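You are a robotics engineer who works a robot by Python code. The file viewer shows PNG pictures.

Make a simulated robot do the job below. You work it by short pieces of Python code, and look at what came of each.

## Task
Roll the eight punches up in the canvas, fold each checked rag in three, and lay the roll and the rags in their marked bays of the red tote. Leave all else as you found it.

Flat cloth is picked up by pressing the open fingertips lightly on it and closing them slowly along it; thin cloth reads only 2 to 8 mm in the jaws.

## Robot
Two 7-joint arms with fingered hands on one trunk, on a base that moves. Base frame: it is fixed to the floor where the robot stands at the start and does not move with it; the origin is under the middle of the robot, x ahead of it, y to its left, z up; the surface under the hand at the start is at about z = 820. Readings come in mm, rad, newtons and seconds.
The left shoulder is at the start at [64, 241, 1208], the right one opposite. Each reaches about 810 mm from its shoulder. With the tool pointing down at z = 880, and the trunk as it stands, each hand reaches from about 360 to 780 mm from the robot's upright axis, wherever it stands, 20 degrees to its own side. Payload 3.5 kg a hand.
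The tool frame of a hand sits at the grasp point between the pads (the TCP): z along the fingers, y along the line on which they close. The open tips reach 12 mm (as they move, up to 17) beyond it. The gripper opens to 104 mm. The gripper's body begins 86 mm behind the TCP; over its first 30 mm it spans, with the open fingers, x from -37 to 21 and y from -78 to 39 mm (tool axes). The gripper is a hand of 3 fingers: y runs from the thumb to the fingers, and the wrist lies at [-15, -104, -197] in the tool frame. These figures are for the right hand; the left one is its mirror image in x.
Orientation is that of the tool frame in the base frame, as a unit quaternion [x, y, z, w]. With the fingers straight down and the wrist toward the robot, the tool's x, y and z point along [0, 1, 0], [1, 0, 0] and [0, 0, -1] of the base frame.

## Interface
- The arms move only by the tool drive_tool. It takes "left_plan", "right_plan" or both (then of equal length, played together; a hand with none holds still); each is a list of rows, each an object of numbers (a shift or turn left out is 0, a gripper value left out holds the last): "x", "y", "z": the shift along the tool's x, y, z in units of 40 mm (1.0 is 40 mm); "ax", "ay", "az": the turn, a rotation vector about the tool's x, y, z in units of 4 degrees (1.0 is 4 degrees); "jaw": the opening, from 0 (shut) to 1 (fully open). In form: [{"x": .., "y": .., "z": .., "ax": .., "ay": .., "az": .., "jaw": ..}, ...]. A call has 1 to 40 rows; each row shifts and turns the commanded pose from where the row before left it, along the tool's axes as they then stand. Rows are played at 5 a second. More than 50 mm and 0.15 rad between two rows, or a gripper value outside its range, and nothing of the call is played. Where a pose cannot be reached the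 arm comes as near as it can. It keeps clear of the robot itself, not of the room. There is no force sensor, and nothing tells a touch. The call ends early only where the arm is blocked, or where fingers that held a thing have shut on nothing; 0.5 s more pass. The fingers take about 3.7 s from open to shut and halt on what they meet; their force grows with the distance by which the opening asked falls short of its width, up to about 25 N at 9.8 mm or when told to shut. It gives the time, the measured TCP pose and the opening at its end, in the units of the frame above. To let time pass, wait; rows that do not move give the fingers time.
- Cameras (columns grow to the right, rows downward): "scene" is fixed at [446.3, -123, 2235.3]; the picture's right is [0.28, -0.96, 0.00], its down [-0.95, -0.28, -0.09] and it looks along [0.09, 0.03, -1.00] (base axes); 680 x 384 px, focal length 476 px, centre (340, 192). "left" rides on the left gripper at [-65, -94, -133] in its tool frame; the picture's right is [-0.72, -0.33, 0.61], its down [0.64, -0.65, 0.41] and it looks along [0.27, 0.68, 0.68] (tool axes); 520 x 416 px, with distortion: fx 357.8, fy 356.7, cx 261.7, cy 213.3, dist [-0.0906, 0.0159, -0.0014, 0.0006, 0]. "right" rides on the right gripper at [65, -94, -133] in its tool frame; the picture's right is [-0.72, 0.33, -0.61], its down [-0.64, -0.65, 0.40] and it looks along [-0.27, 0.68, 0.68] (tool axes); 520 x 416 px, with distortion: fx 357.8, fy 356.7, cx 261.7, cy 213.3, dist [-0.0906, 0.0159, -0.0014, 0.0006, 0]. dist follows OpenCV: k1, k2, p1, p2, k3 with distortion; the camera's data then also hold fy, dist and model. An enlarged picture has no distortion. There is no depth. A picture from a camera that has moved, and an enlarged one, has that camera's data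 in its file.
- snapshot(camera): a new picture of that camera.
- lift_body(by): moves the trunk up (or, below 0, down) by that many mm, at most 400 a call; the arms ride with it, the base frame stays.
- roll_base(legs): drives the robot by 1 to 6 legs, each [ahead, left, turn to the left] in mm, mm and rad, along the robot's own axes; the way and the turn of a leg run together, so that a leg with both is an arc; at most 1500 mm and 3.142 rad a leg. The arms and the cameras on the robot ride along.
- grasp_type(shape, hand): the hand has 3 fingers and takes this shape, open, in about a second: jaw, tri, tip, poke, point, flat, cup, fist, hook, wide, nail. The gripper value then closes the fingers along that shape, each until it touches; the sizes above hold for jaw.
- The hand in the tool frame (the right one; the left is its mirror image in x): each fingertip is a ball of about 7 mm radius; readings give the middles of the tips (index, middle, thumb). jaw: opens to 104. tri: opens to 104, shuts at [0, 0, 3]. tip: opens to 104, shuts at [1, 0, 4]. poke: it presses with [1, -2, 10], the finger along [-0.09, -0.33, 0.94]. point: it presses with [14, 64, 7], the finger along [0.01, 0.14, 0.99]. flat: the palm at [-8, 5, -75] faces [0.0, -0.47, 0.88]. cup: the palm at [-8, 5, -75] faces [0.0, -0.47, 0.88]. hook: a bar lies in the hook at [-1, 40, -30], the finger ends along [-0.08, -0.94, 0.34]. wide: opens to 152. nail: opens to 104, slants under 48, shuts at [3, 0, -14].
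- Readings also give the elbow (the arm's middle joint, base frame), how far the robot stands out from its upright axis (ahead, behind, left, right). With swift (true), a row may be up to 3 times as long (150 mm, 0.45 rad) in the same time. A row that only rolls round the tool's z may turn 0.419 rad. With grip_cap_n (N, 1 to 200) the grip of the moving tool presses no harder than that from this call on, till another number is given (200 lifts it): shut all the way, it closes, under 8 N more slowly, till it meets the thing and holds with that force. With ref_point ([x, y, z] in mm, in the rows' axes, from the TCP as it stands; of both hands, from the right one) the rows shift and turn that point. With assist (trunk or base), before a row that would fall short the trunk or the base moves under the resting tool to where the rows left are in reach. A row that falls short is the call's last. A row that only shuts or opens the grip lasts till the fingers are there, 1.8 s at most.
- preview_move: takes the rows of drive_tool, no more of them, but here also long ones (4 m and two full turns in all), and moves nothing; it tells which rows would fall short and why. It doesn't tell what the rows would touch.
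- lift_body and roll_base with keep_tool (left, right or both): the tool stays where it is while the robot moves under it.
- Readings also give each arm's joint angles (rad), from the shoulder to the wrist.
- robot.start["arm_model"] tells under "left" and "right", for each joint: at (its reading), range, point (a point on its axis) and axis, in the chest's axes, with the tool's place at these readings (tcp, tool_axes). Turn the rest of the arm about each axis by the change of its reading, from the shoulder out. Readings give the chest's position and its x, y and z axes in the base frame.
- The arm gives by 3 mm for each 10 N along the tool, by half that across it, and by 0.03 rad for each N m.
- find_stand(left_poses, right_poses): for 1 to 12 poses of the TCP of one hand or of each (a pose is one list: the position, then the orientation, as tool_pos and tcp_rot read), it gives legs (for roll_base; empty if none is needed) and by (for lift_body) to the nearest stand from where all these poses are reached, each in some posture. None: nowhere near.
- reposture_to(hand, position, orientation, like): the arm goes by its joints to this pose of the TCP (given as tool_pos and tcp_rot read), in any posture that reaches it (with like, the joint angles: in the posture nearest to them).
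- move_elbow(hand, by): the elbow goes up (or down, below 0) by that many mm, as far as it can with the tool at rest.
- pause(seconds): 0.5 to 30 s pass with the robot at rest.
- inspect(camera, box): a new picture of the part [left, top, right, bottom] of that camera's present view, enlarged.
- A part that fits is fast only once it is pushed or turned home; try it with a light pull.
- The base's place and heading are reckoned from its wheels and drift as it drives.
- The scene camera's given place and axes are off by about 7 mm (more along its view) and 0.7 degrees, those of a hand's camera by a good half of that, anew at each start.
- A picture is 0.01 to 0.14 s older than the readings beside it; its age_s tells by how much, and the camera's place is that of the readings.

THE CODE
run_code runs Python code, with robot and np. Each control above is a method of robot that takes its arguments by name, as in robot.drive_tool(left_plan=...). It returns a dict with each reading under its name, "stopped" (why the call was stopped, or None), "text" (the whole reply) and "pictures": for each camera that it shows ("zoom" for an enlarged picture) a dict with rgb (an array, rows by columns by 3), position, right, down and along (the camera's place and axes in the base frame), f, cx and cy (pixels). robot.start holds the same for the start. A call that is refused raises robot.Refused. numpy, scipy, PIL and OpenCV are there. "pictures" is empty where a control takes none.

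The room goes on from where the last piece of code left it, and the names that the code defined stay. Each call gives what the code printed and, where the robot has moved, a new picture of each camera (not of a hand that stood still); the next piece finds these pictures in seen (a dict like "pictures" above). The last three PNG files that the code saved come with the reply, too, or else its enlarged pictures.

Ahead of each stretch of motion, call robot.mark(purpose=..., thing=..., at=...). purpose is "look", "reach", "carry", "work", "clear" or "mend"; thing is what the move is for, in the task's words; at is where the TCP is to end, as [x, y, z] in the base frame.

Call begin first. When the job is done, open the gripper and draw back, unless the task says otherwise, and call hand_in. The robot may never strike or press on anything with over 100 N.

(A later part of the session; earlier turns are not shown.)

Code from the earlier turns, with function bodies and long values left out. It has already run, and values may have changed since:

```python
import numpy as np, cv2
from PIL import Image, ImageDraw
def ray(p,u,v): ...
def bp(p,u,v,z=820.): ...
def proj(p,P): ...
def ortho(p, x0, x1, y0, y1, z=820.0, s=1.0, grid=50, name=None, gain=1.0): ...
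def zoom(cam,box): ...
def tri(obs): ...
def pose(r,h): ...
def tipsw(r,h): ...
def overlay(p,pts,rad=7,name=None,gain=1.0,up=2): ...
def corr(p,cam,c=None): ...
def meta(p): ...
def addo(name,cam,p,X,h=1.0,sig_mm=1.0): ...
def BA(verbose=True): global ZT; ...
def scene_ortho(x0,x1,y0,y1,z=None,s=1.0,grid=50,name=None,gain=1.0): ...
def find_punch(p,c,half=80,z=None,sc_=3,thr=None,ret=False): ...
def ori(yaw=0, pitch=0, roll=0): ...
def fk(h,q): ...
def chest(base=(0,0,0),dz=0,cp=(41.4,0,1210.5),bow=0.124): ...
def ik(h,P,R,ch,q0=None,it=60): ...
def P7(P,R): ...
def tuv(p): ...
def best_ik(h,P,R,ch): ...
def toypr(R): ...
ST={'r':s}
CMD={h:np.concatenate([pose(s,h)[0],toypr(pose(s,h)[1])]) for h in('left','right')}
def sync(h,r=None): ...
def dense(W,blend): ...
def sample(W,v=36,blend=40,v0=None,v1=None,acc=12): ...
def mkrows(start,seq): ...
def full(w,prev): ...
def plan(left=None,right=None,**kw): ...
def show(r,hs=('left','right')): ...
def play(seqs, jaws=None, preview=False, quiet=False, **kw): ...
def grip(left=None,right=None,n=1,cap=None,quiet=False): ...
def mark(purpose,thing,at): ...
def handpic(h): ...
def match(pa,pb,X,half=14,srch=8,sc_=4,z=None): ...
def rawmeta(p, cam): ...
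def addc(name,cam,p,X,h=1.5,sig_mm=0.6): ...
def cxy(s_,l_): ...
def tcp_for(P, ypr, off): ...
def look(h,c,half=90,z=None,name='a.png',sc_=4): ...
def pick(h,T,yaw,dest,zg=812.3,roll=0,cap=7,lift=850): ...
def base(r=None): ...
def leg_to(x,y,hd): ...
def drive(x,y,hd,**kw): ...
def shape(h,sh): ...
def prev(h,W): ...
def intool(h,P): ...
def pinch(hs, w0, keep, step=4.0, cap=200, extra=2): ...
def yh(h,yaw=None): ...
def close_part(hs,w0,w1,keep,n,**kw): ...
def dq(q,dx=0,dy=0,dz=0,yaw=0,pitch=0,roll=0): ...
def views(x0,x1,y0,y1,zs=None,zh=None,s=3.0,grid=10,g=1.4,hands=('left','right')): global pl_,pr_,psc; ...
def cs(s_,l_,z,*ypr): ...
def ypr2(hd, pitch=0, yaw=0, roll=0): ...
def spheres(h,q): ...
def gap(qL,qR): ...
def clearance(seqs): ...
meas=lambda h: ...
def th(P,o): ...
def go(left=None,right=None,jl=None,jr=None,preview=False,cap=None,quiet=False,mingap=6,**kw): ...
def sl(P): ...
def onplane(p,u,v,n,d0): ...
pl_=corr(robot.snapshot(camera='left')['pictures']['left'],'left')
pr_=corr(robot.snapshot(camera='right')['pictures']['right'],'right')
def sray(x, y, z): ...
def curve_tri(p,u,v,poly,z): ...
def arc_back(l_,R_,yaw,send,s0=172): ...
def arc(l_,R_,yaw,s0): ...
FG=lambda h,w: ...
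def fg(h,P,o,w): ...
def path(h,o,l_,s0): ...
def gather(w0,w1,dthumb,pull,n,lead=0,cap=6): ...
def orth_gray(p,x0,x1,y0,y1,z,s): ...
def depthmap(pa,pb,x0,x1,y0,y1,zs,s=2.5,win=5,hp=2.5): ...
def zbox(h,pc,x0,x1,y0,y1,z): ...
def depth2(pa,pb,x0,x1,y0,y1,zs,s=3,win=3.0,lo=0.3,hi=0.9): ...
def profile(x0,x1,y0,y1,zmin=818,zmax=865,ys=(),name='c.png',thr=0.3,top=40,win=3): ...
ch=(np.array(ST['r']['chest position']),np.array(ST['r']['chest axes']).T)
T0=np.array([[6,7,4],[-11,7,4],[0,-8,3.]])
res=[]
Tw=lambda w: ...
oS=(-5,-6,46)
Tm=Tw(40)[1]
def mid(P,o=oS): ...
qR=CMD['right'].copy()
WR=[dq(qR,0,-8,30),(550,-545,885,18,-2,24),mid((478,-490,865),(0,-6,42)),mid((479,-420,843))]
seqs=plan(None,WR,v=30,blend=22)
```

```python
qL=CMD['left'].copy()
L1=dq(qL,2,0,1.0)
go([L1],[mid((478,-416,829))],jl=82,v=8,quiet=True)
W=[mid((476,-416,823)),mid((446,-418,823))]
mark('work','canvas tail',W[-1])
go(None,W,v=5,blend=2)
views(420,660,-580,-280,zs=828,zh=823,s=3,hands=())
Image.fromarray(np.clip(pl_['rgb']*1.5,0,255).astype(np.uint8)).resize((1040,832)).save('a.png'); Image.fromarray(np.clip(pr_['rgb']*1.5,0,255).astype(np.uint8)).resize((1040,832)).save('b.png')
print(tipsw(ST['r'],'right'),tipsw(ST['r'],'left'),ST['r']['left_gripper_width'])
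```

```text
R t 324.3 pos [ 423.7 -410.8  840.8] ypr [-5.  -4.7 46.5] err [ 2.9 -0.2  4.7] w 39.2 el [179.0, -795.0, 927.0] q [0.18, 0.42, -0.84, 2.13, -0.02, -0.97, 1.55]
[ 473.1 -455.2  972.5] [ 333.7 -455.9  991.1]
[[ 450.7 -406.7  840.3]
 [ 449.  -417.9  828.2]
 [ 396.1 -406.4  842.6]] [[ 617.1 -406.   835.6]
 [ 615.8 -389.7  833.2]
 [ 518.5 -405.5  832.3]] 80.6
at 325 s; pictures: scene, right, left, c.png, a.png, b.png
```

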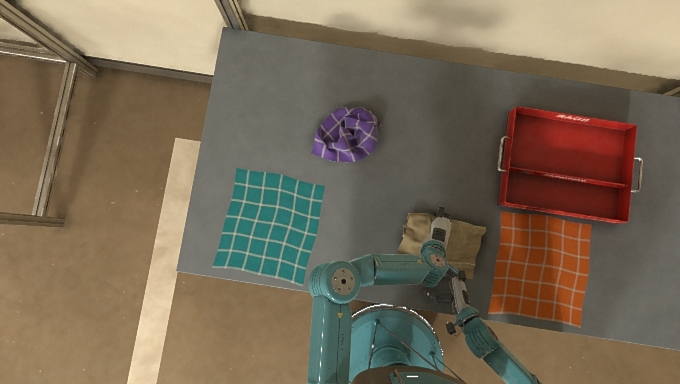

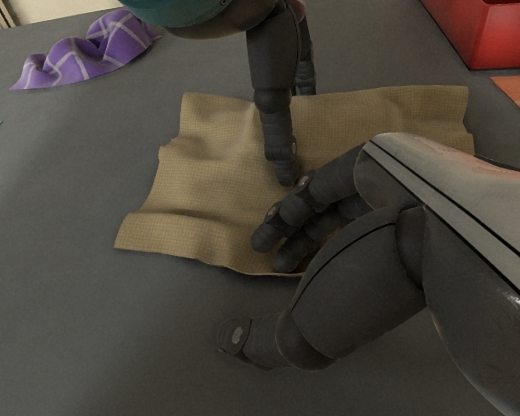

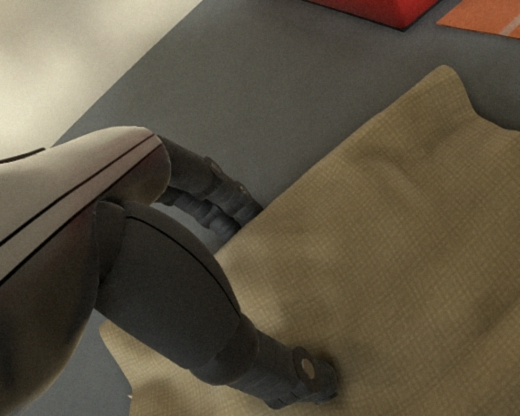

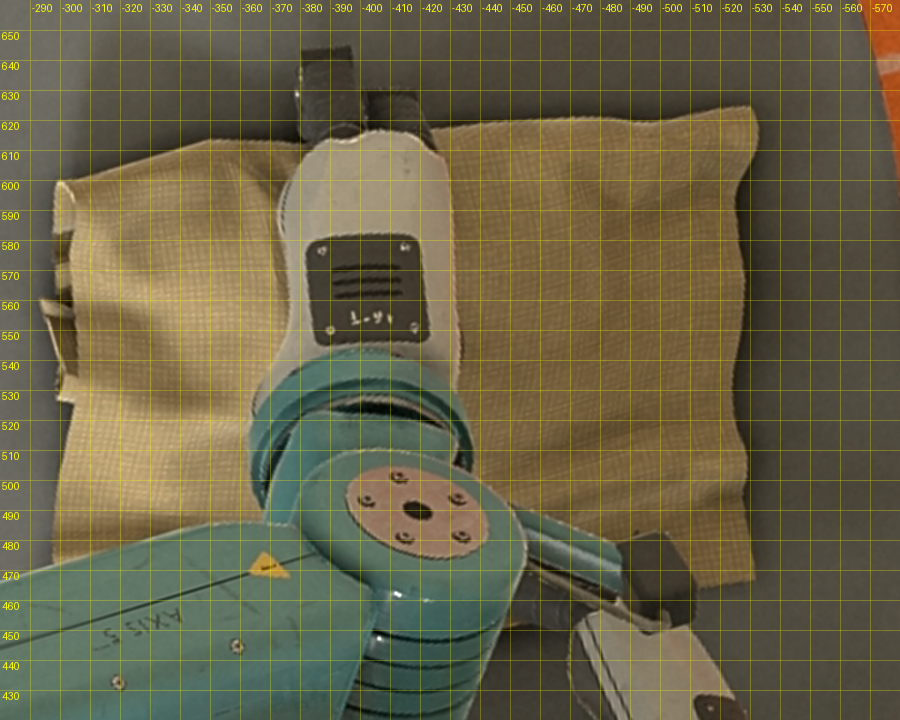

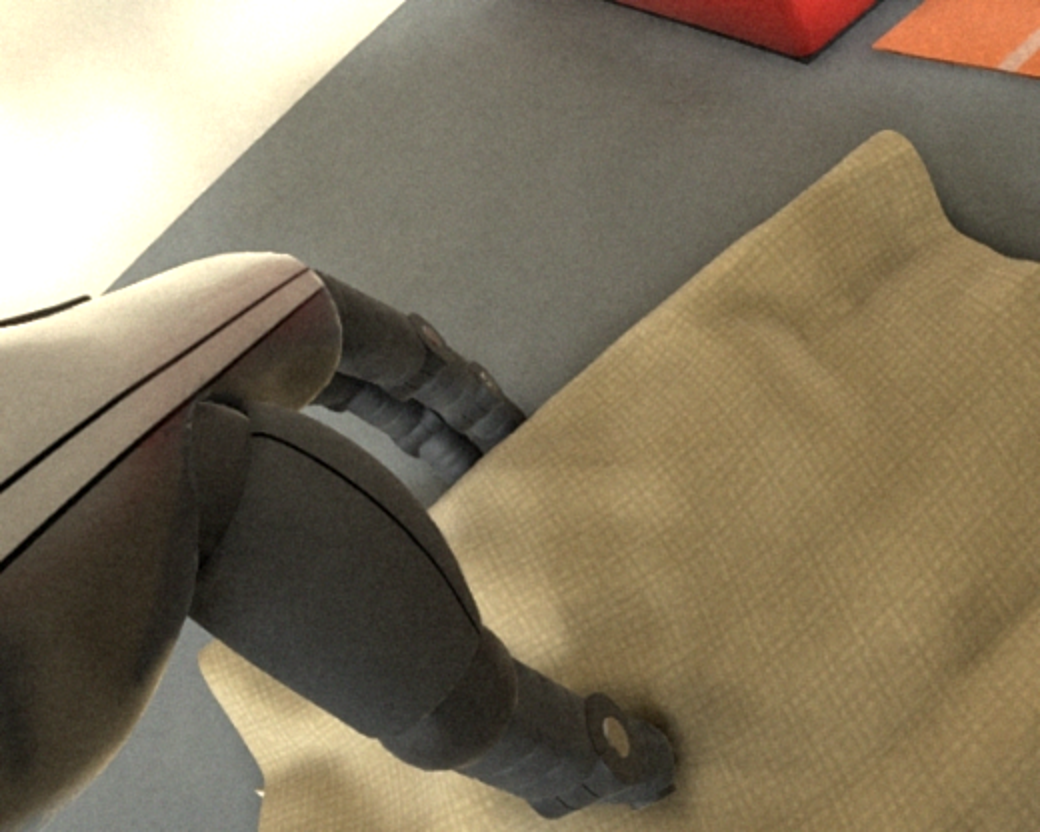

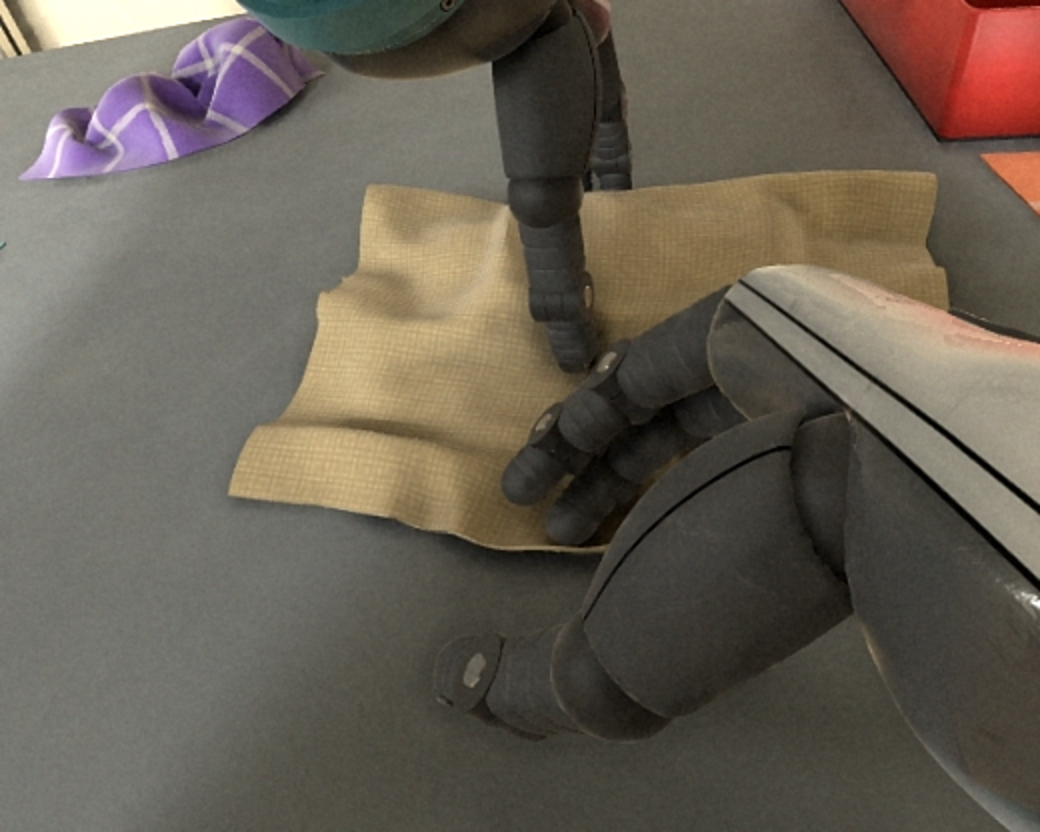

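```python
W=[mid((424,-417,822.5))]
go(None,W,v=4,v0=4)
views(420,660,-580,-280,zs=828,zh=823,s=3,hands=())
Image.fromarray(np.clip(pl_['rgb']*1.5,0,255).astype(np.uint8)).resize((1040,832)).save('a.png'); Image.fromarray(np.clip(pr_['rgb']*1.5,0,255).astype(np.uint8)).resize((1040,832)).save('b.png')
print(tipsw(ST['r'],'right'),tipsw(ST['r'],'left'),ST['r']['left_gripper_width'])
```

```text
R t 326.3 pos [ 403.1 -410.   840.7] ypr [-5.  -4.7 46.5] err [ 4.3 -0.4  5.1] w 39.2 el [163.0, -795.0, 925.0] q [0.12, 0.42, -0.86, 2.18, -0.08, -0.98, 1.56]
[ 473.1 -455.1  972.8] [ 313.2 -455.   991.4]
[[ 430.1 -405.9  840.2]
 [ 430.2 -417.3  827.4]
 [ 375.5 -405.6  842.5]] [[ 616.9 -406.1  835.8]
 [ 615.6 -389.8  833.4]
 [ 519.9 -406.5  832.1]] 81.0
at 326 s; pictures: scene, right, c.png, a.png, b.png
```

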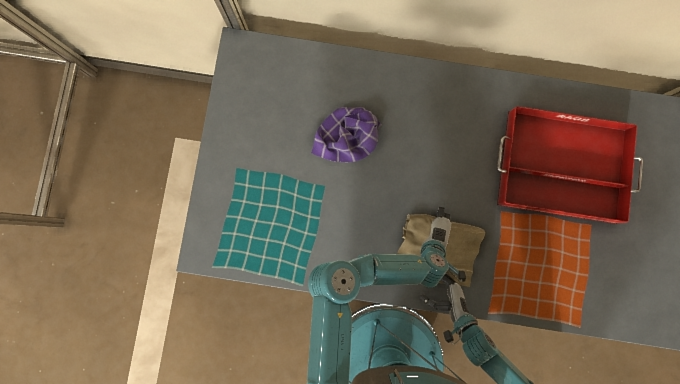

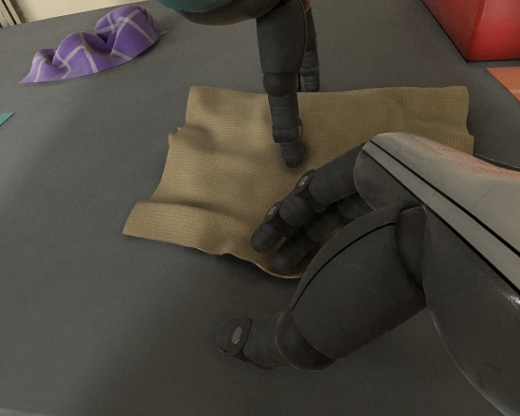

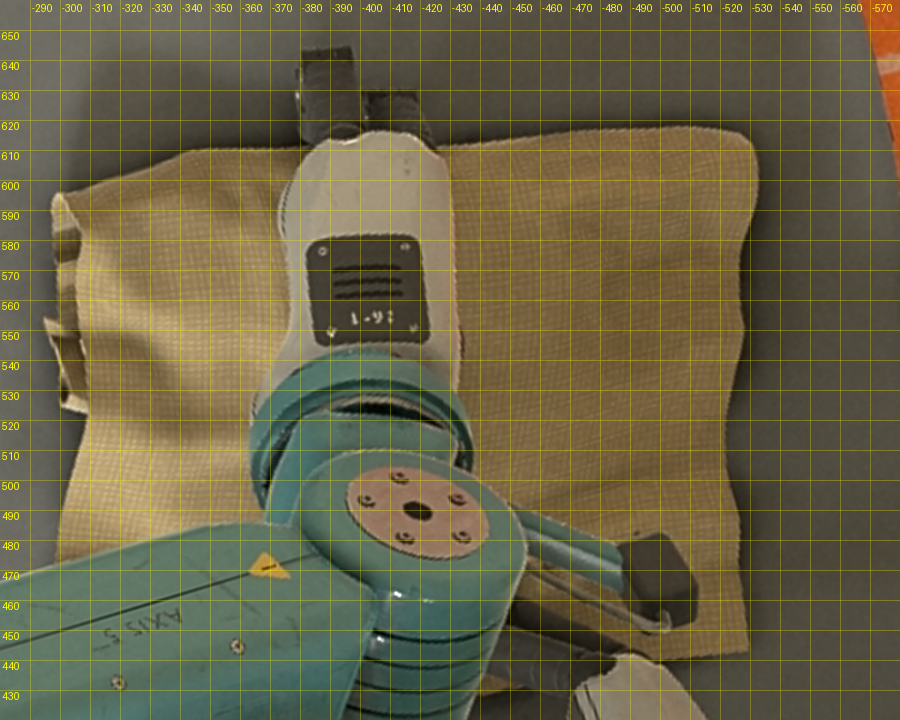

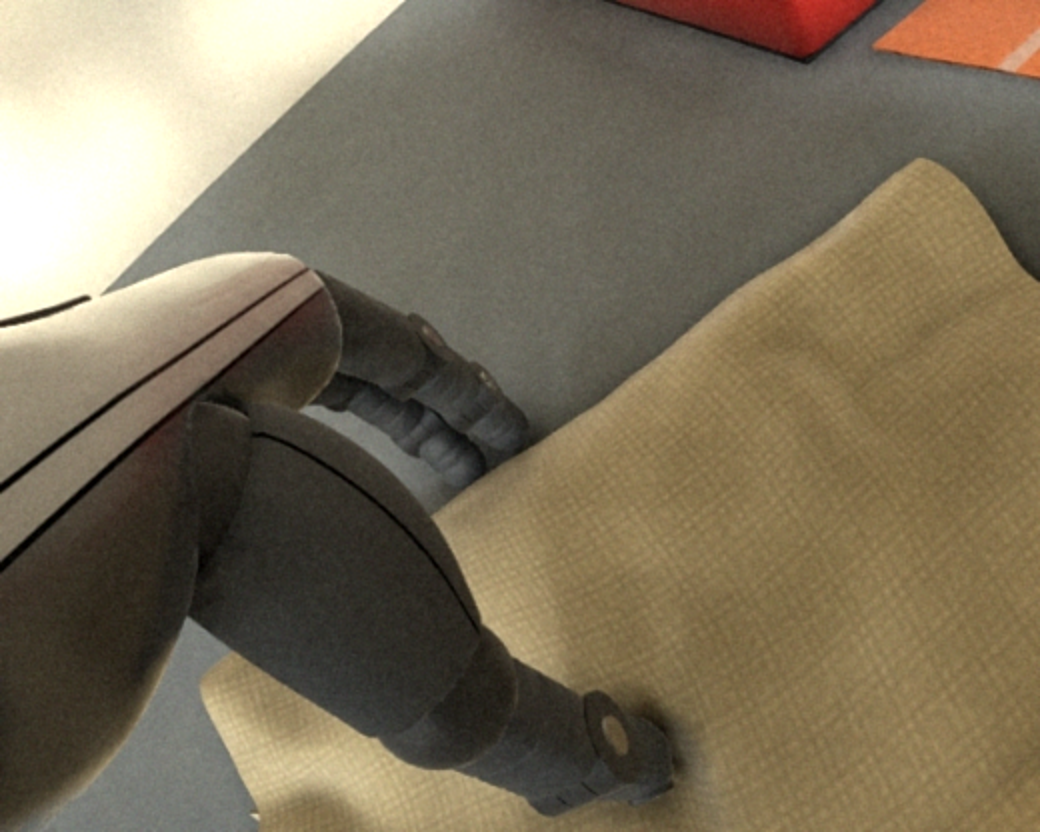

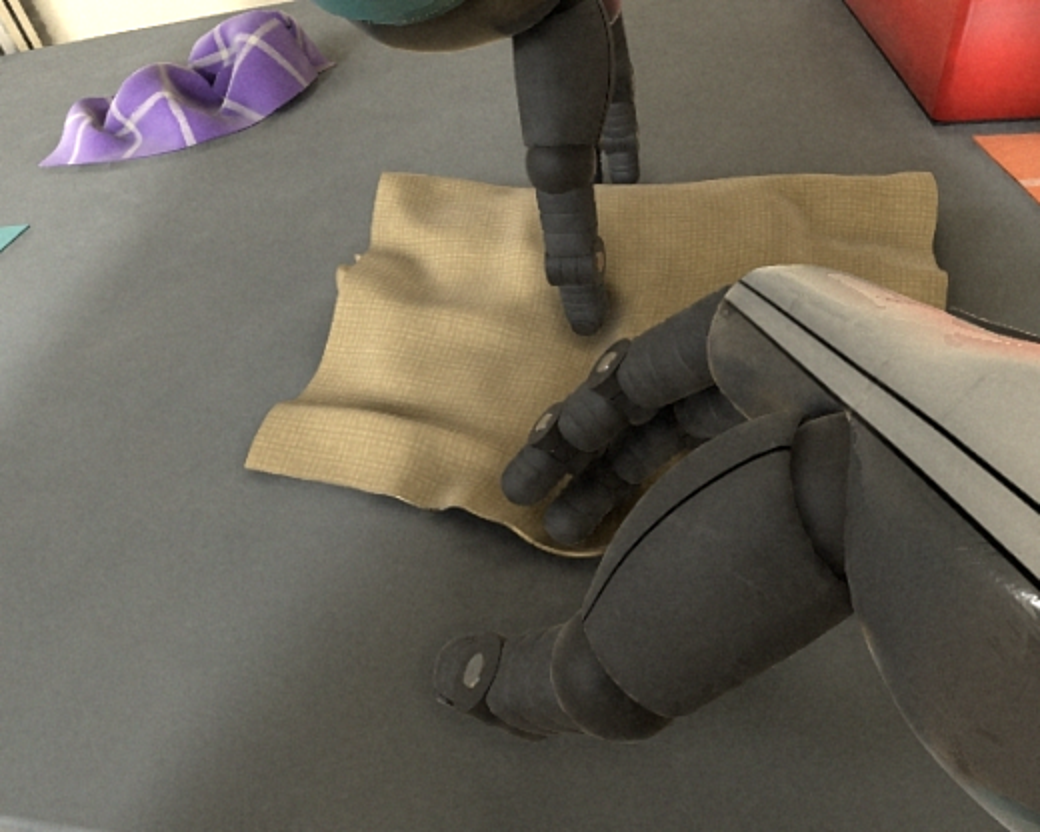

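```python
qL=CMD['left'].copy()
L1=np.array([qL[0]-2,qL[1]-6,831.4,*ypr2(4,0.3,0,-2)])
mark('work','canvas roll',L1)
go([L1],None,v=5,quiet=True)
grip(left=0,n=2,cap=25)
print(tipsw(ST['r'],'left'))
qR=CMD['right'].copy()
WR=[dq(qR,0,-8,14),(420,-520,880,10,-4,25),(450,-600,900,20,0,12)]
mark('clear','canvas tail',WR[-1])
go(None,WR,v=30,blend=20)
views(400,660,-580,-280,zs=828,zh=823,s=3,hands=())
Image.fromarray(np.clip(pl_['rgb']*1.5,0,255).astype(np.uint8)).resize((1040,832)).save('a.png'); Image.fromarray(np.clip(pr_['rgb']*1.5,0,255).astype(np.uint8)).resize((1040,832)).save('b.png')
print(tipsw(ST['r'],'left'),ST['r']['left_gripper_width'])
```

```text
L t 331.0 pos [ 566.4 -408.8  833.1] ypr [ 3.9  0.3 -2.1] err [-0.6  0.2  1.7] w 71.6 el [369.0, -161.0, 1155.0] q [1.55, 0.16, -2.0, 1.52, 0.7, -1.07, 1.74]
[[ 603.9 -412.7  828.9]
 [ 603.5 -395.3  829.2]
 [ 517.6 -412.8  829.7]]
R t 333.5 pos [ 451.1 -600.1  900.4] ypr [20.2  0.  12.2] err [ 1.1 -0.1  0.4] w 39.8 el [243.0, -936.0, 1061.0] q [0.51, 1.04, -0.74, 2.38, 0.66, -1.15, 0.94]
[ 476.7 -474.3  967.5] [ 346.6 -599.1 1048.5]
[[ 604.2 -411.4  829.4]
 [ 603.4 -395.4  829.2]
 [ 516.6 -412.   829.3]] 71.8
at 334 s; pictures: scene, right, left, c.png, a.png, b.png
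```

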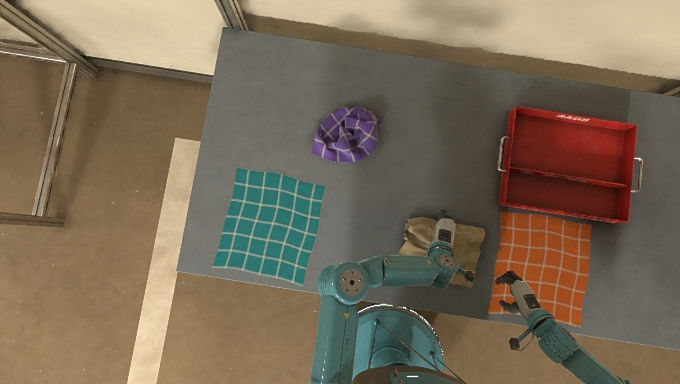

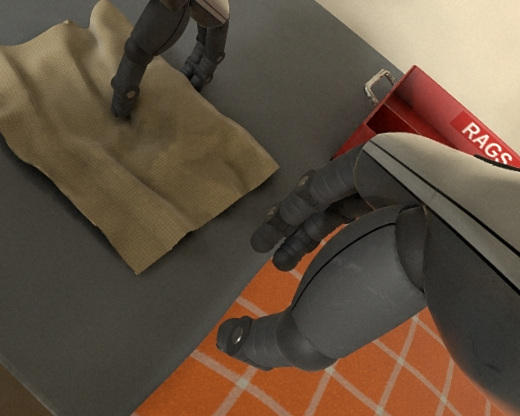

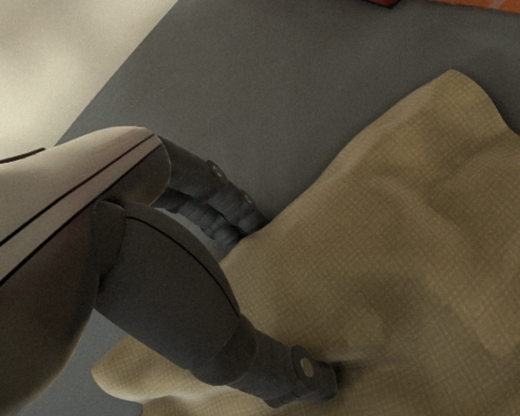

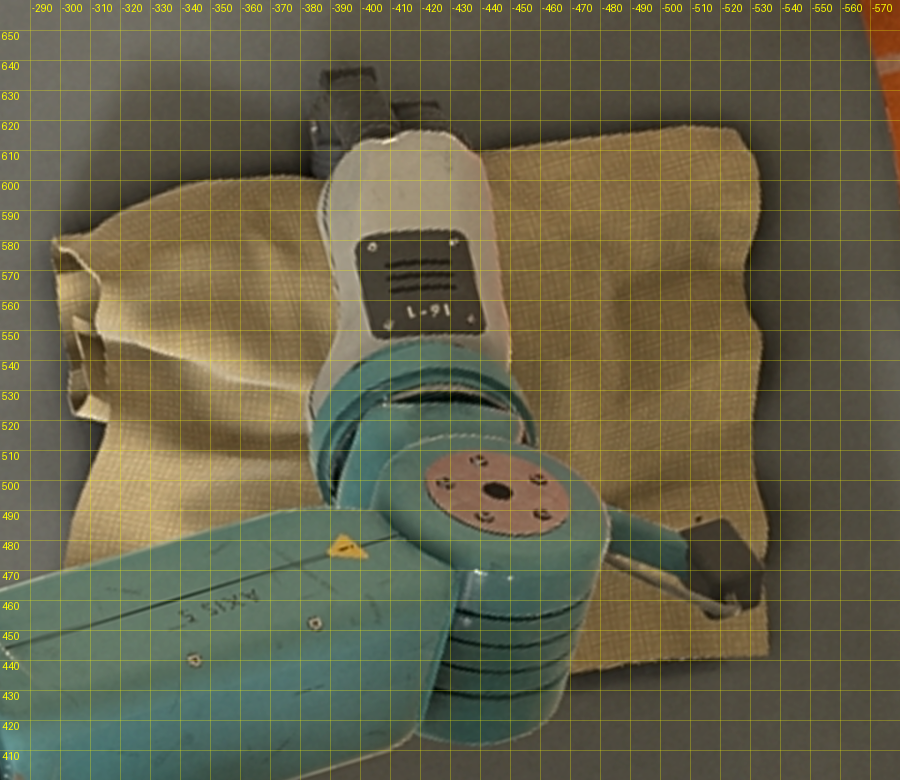

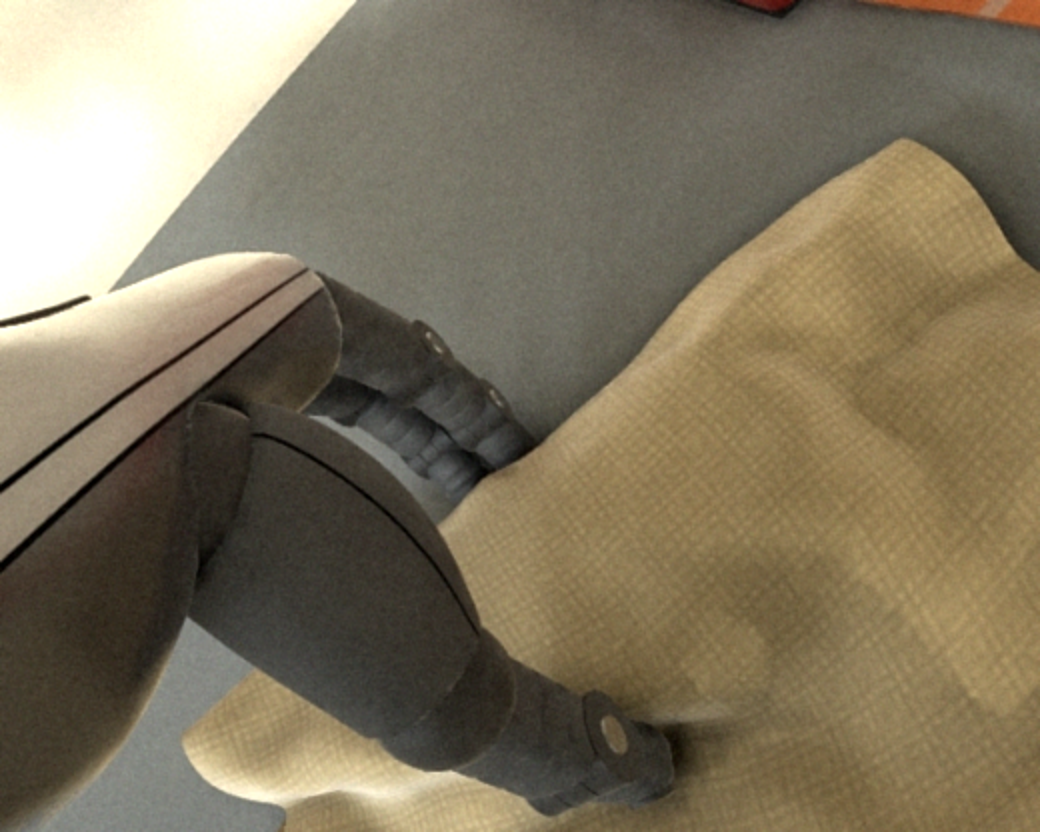

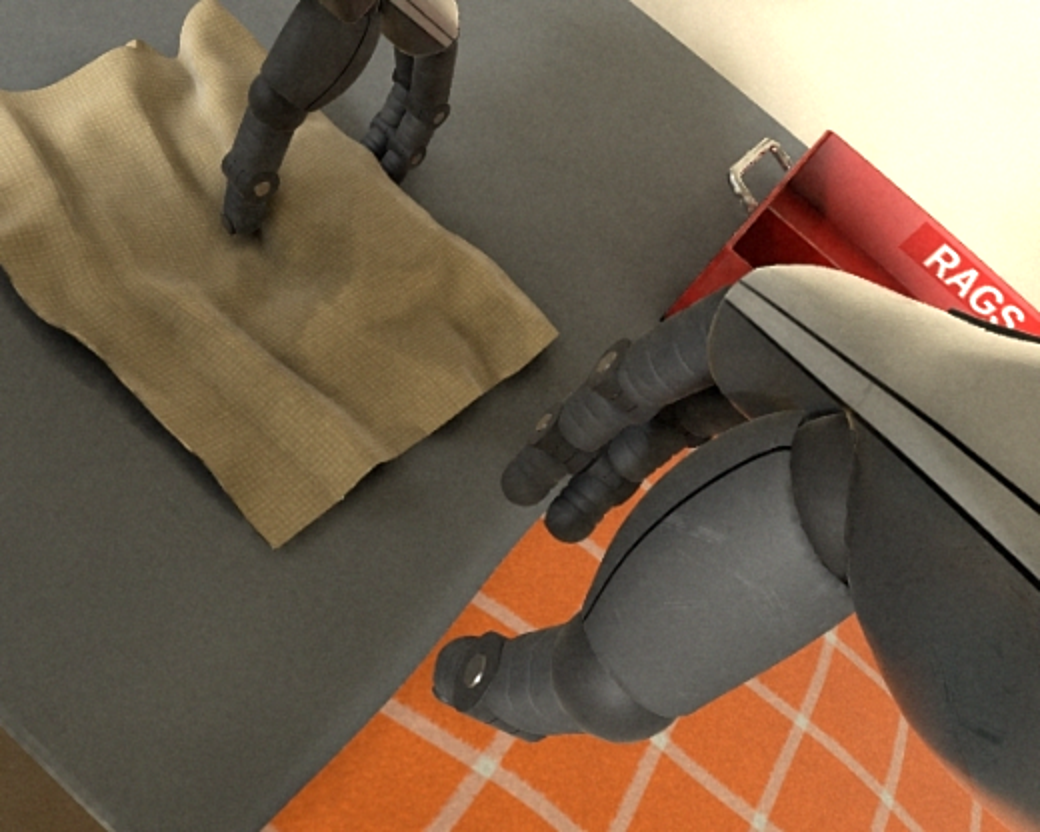

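```python
qL=CMD['left'].copy()
mark('work','canvas roll',dq(qL,0,0,100))
go([dq(qL,1,0,20)],None,v=3,v0=3,v1=3)
views(400,660,-580,-280,zs=840,zh=823,s=3,hands=())
Image.fromarray(np.clip(pl_['rgb']*1.5,0,255).astype(np.uint8)).resize((1040,832)).save('a.png'); Image.fromarray(np.clip(pr_['rgb']*1.5,0,255).astype(np.uint8)).resize((1040,832)).save('b.png')
print(tipsw(ST['r'],'left'),ST['r']['left_gripper_width'])
```

```text
L t 335.4 pos [ 568.2 -408.2  851.6] ypr [ 4.   0.3 -2. ] err [0.2 0.8 0.2] w 27.2 el [370.0, -156.0, 1165.0] q [1.58, 0.18, -1.98, 1.56, 0.73, -1.1, 1.72]
[ 478.9 -473.9  987.4] [ 346.9 -599.1 1048.6]
[[ 587.  -414.6  848.6]
 [ 586.2 -396.1  847.7]
 [ 539.6 -411.3  848.4]] 27.2
at 336 s; pictures: scene, left, c.png, a.png, b.png
```

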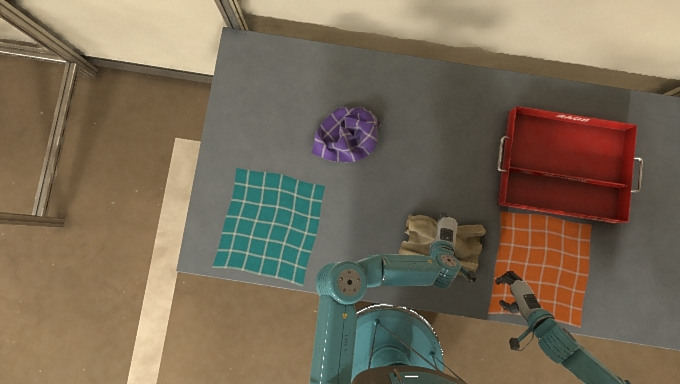

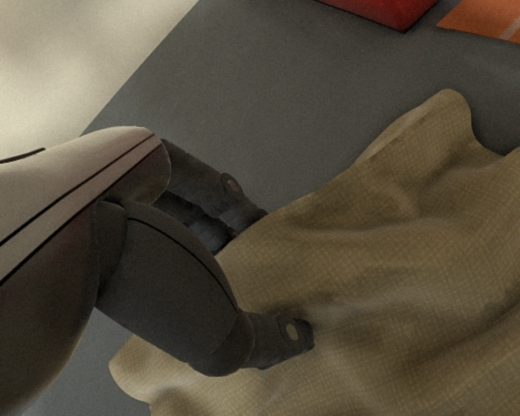

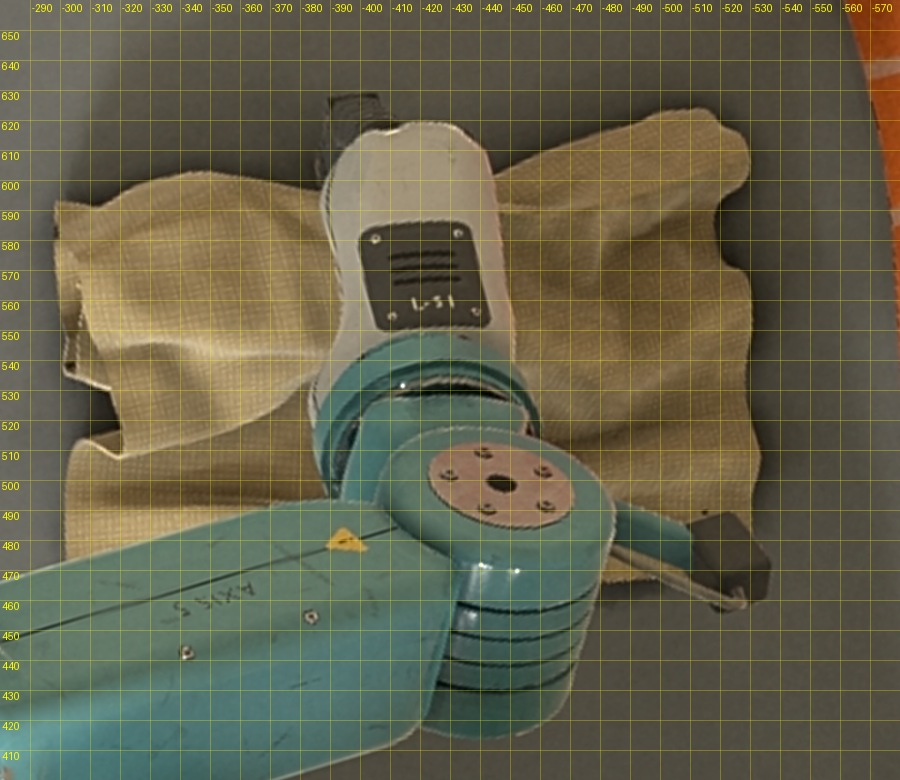

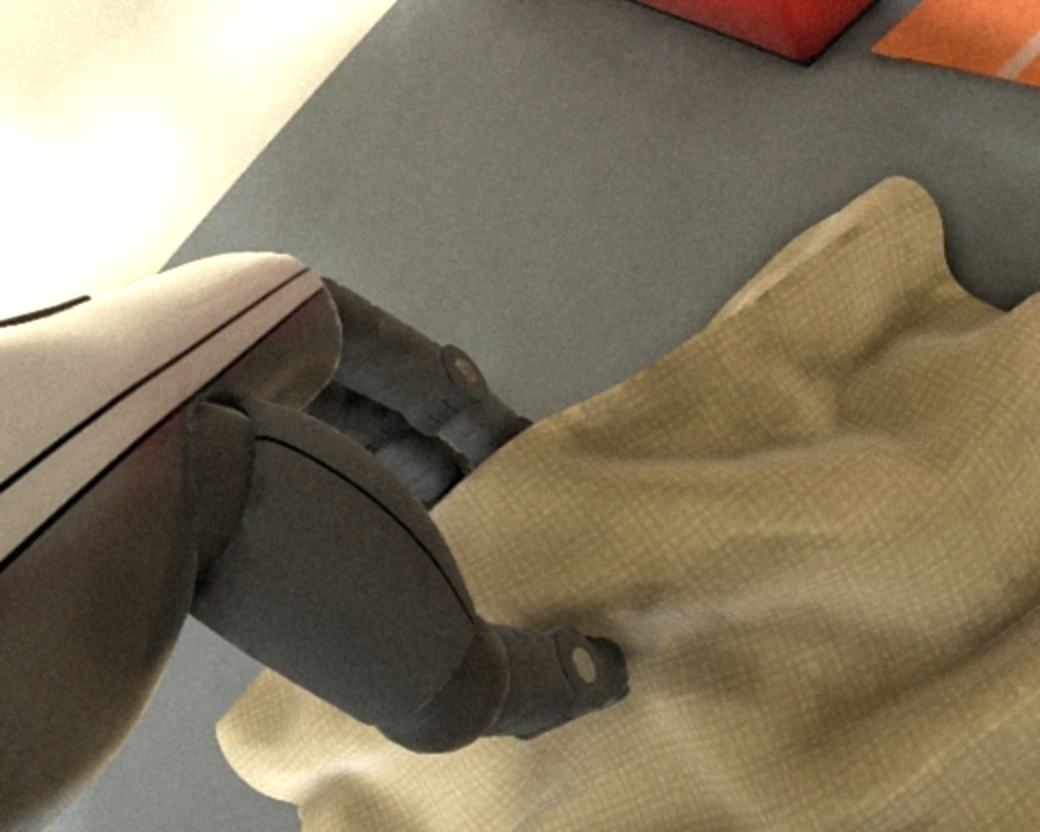

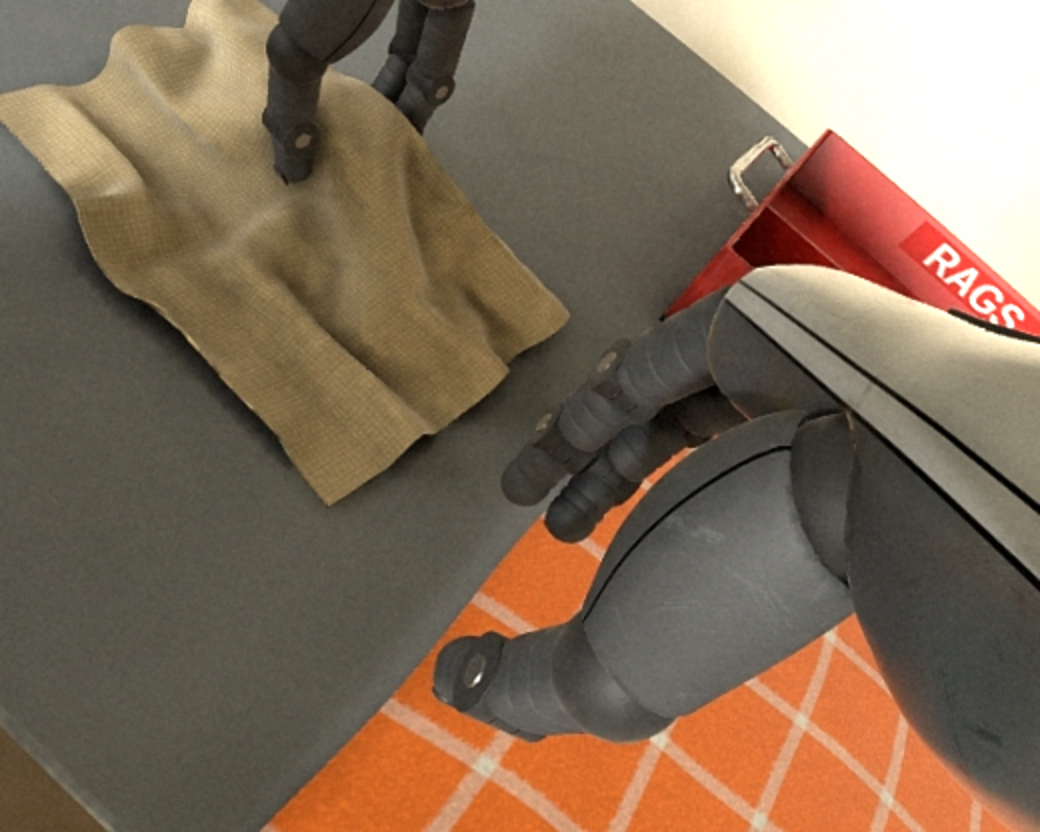

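```python
qL=CMD['left'].copy()
go([dq(qL,2,0,22)],None,v=3,v0=3,v1=3)
views(400,660,-580,-280,zs=855,zh=823,s=3,hands=())
Image.fromarray(np.clip(pl_['rgb']*1.5,0,255).astype(np.uint8)).resize((1040,832)).save('a.png')
z2=zoom('right',[0,0,320,256]); Image.fromarray(np.clip(z2['rgb']*1.6,0,255).astype(np.uint8)).resize((1040,834),Image.LANCZOS).save('b.png')
print(tipsw(ST['r'],'left'),ST['r']['left_gripper_width'])
```

```text
L t 340.0 pos [ 571.1 -408.1  871.8] ypr [ 4.   0.3 -2. ] err [ 1.1  0.9 -1.6] w 0.0 el [371.0, -152.0, 1175.0] q [1.62, 0.19, -1.95, 1.59, 0.77, -1.12, 1.69]
[ 481.5 -473.7 1006.2] [ 347.2 -599.  1048.5]
[[ 572.6 -413.8  868.7]
 [ 570.3 -396.3  868.8]
 [ 558.5 -408.3  870.6]] 0.0
at 340 s; pictures: scene, left, c.png, a.png, b.png
```

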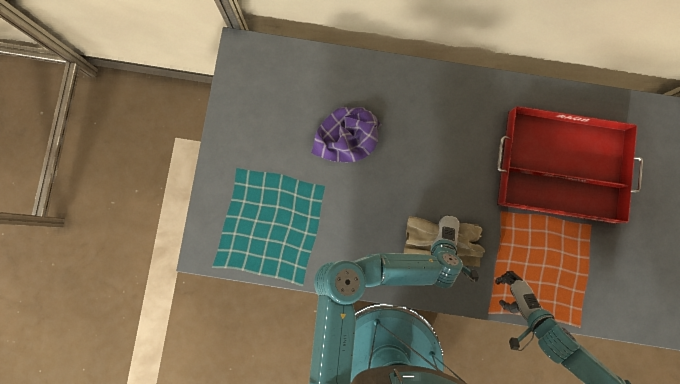

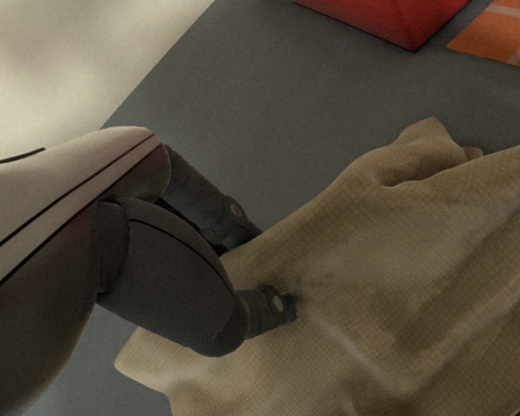

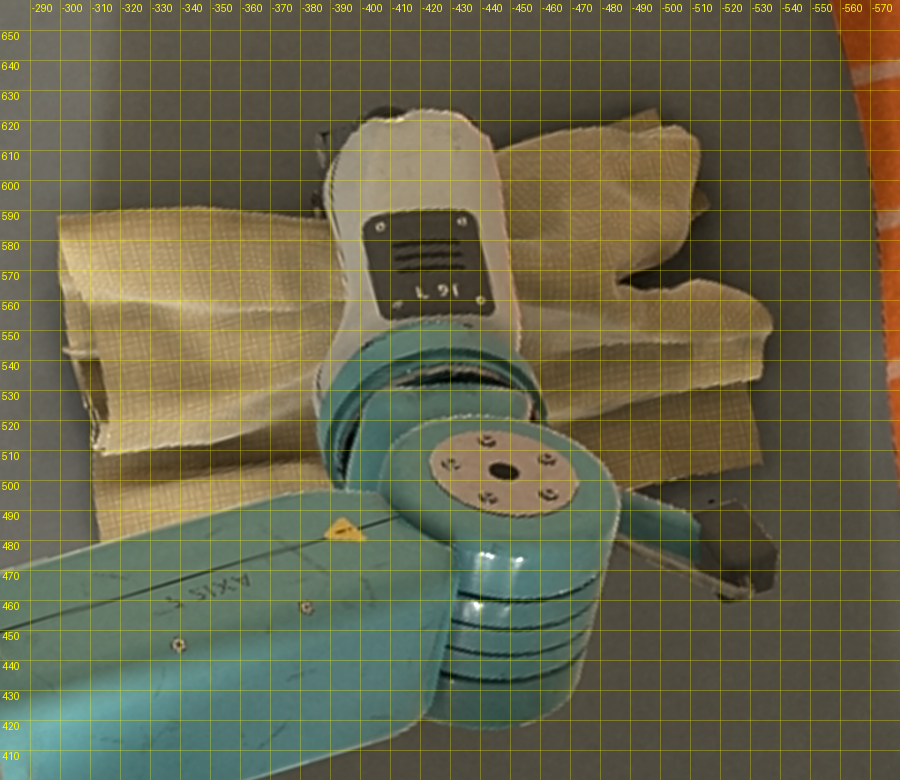

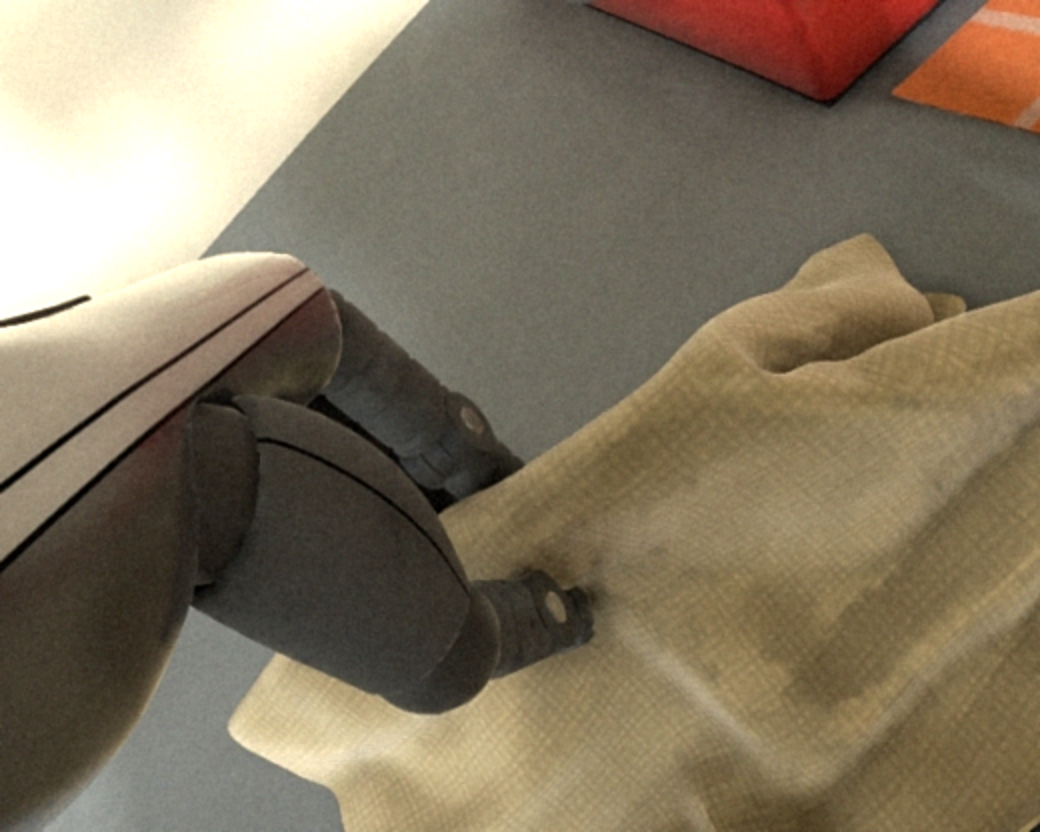

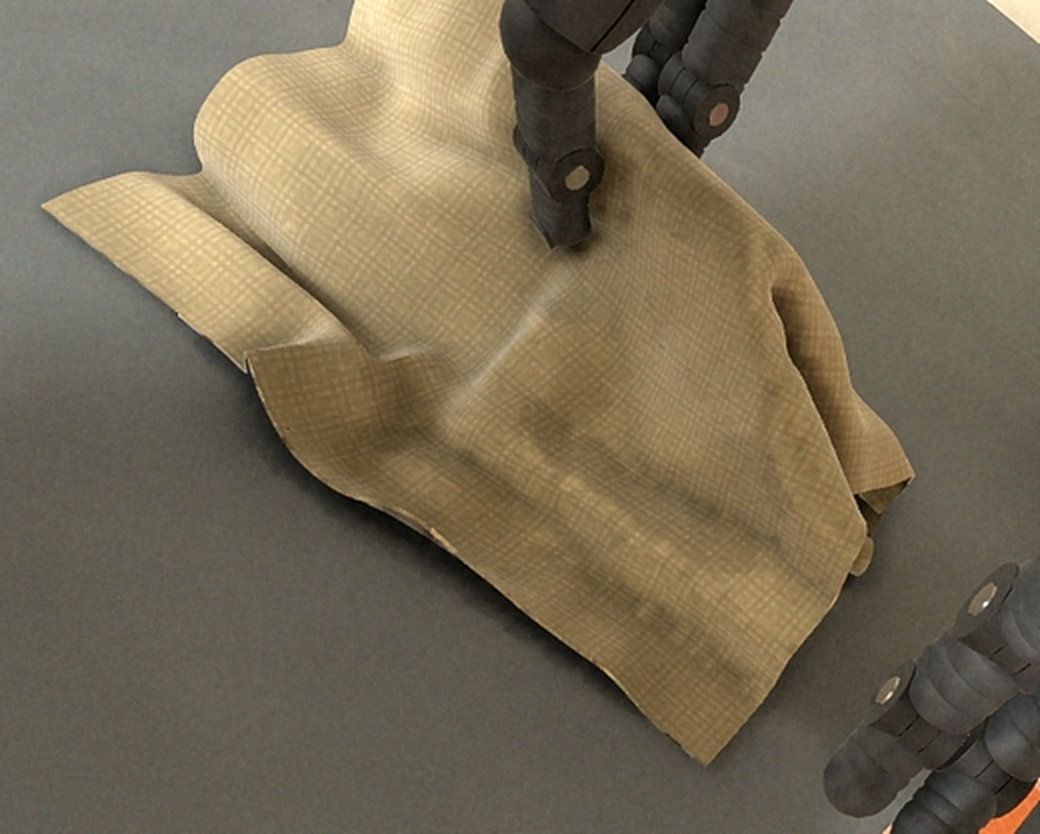

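```python
z2=zoom('right',[215,80,315,200]); Image.fromarray(np.clip(z2['rgb']*2.0,0,255).astype(np.uint8)).resize((1040,834),Image.LANCZOS).save('b.png')
z1=zoom('left',[330,90,520,240]); Image.fromarray(np.clip(z1['rgb']*1.8,0,255).astype(np.uint8)).resize((1040,834),Image.LANCZOS).save('a.png')
scene_ortho(480,650,-560,-430,z=835,s=5,grid=10,name='c.png',gain=1.7)
# heights by triangulation between the two hand cameras
print(tri([(pl_,432,117),(pr_,281,147)]) if True else 0)
```

```text
(array([ 620.2, -520.1,  842.6]), [0.1, 0.1])
at 340 s; pictures: b.png, a.png, c.png
```

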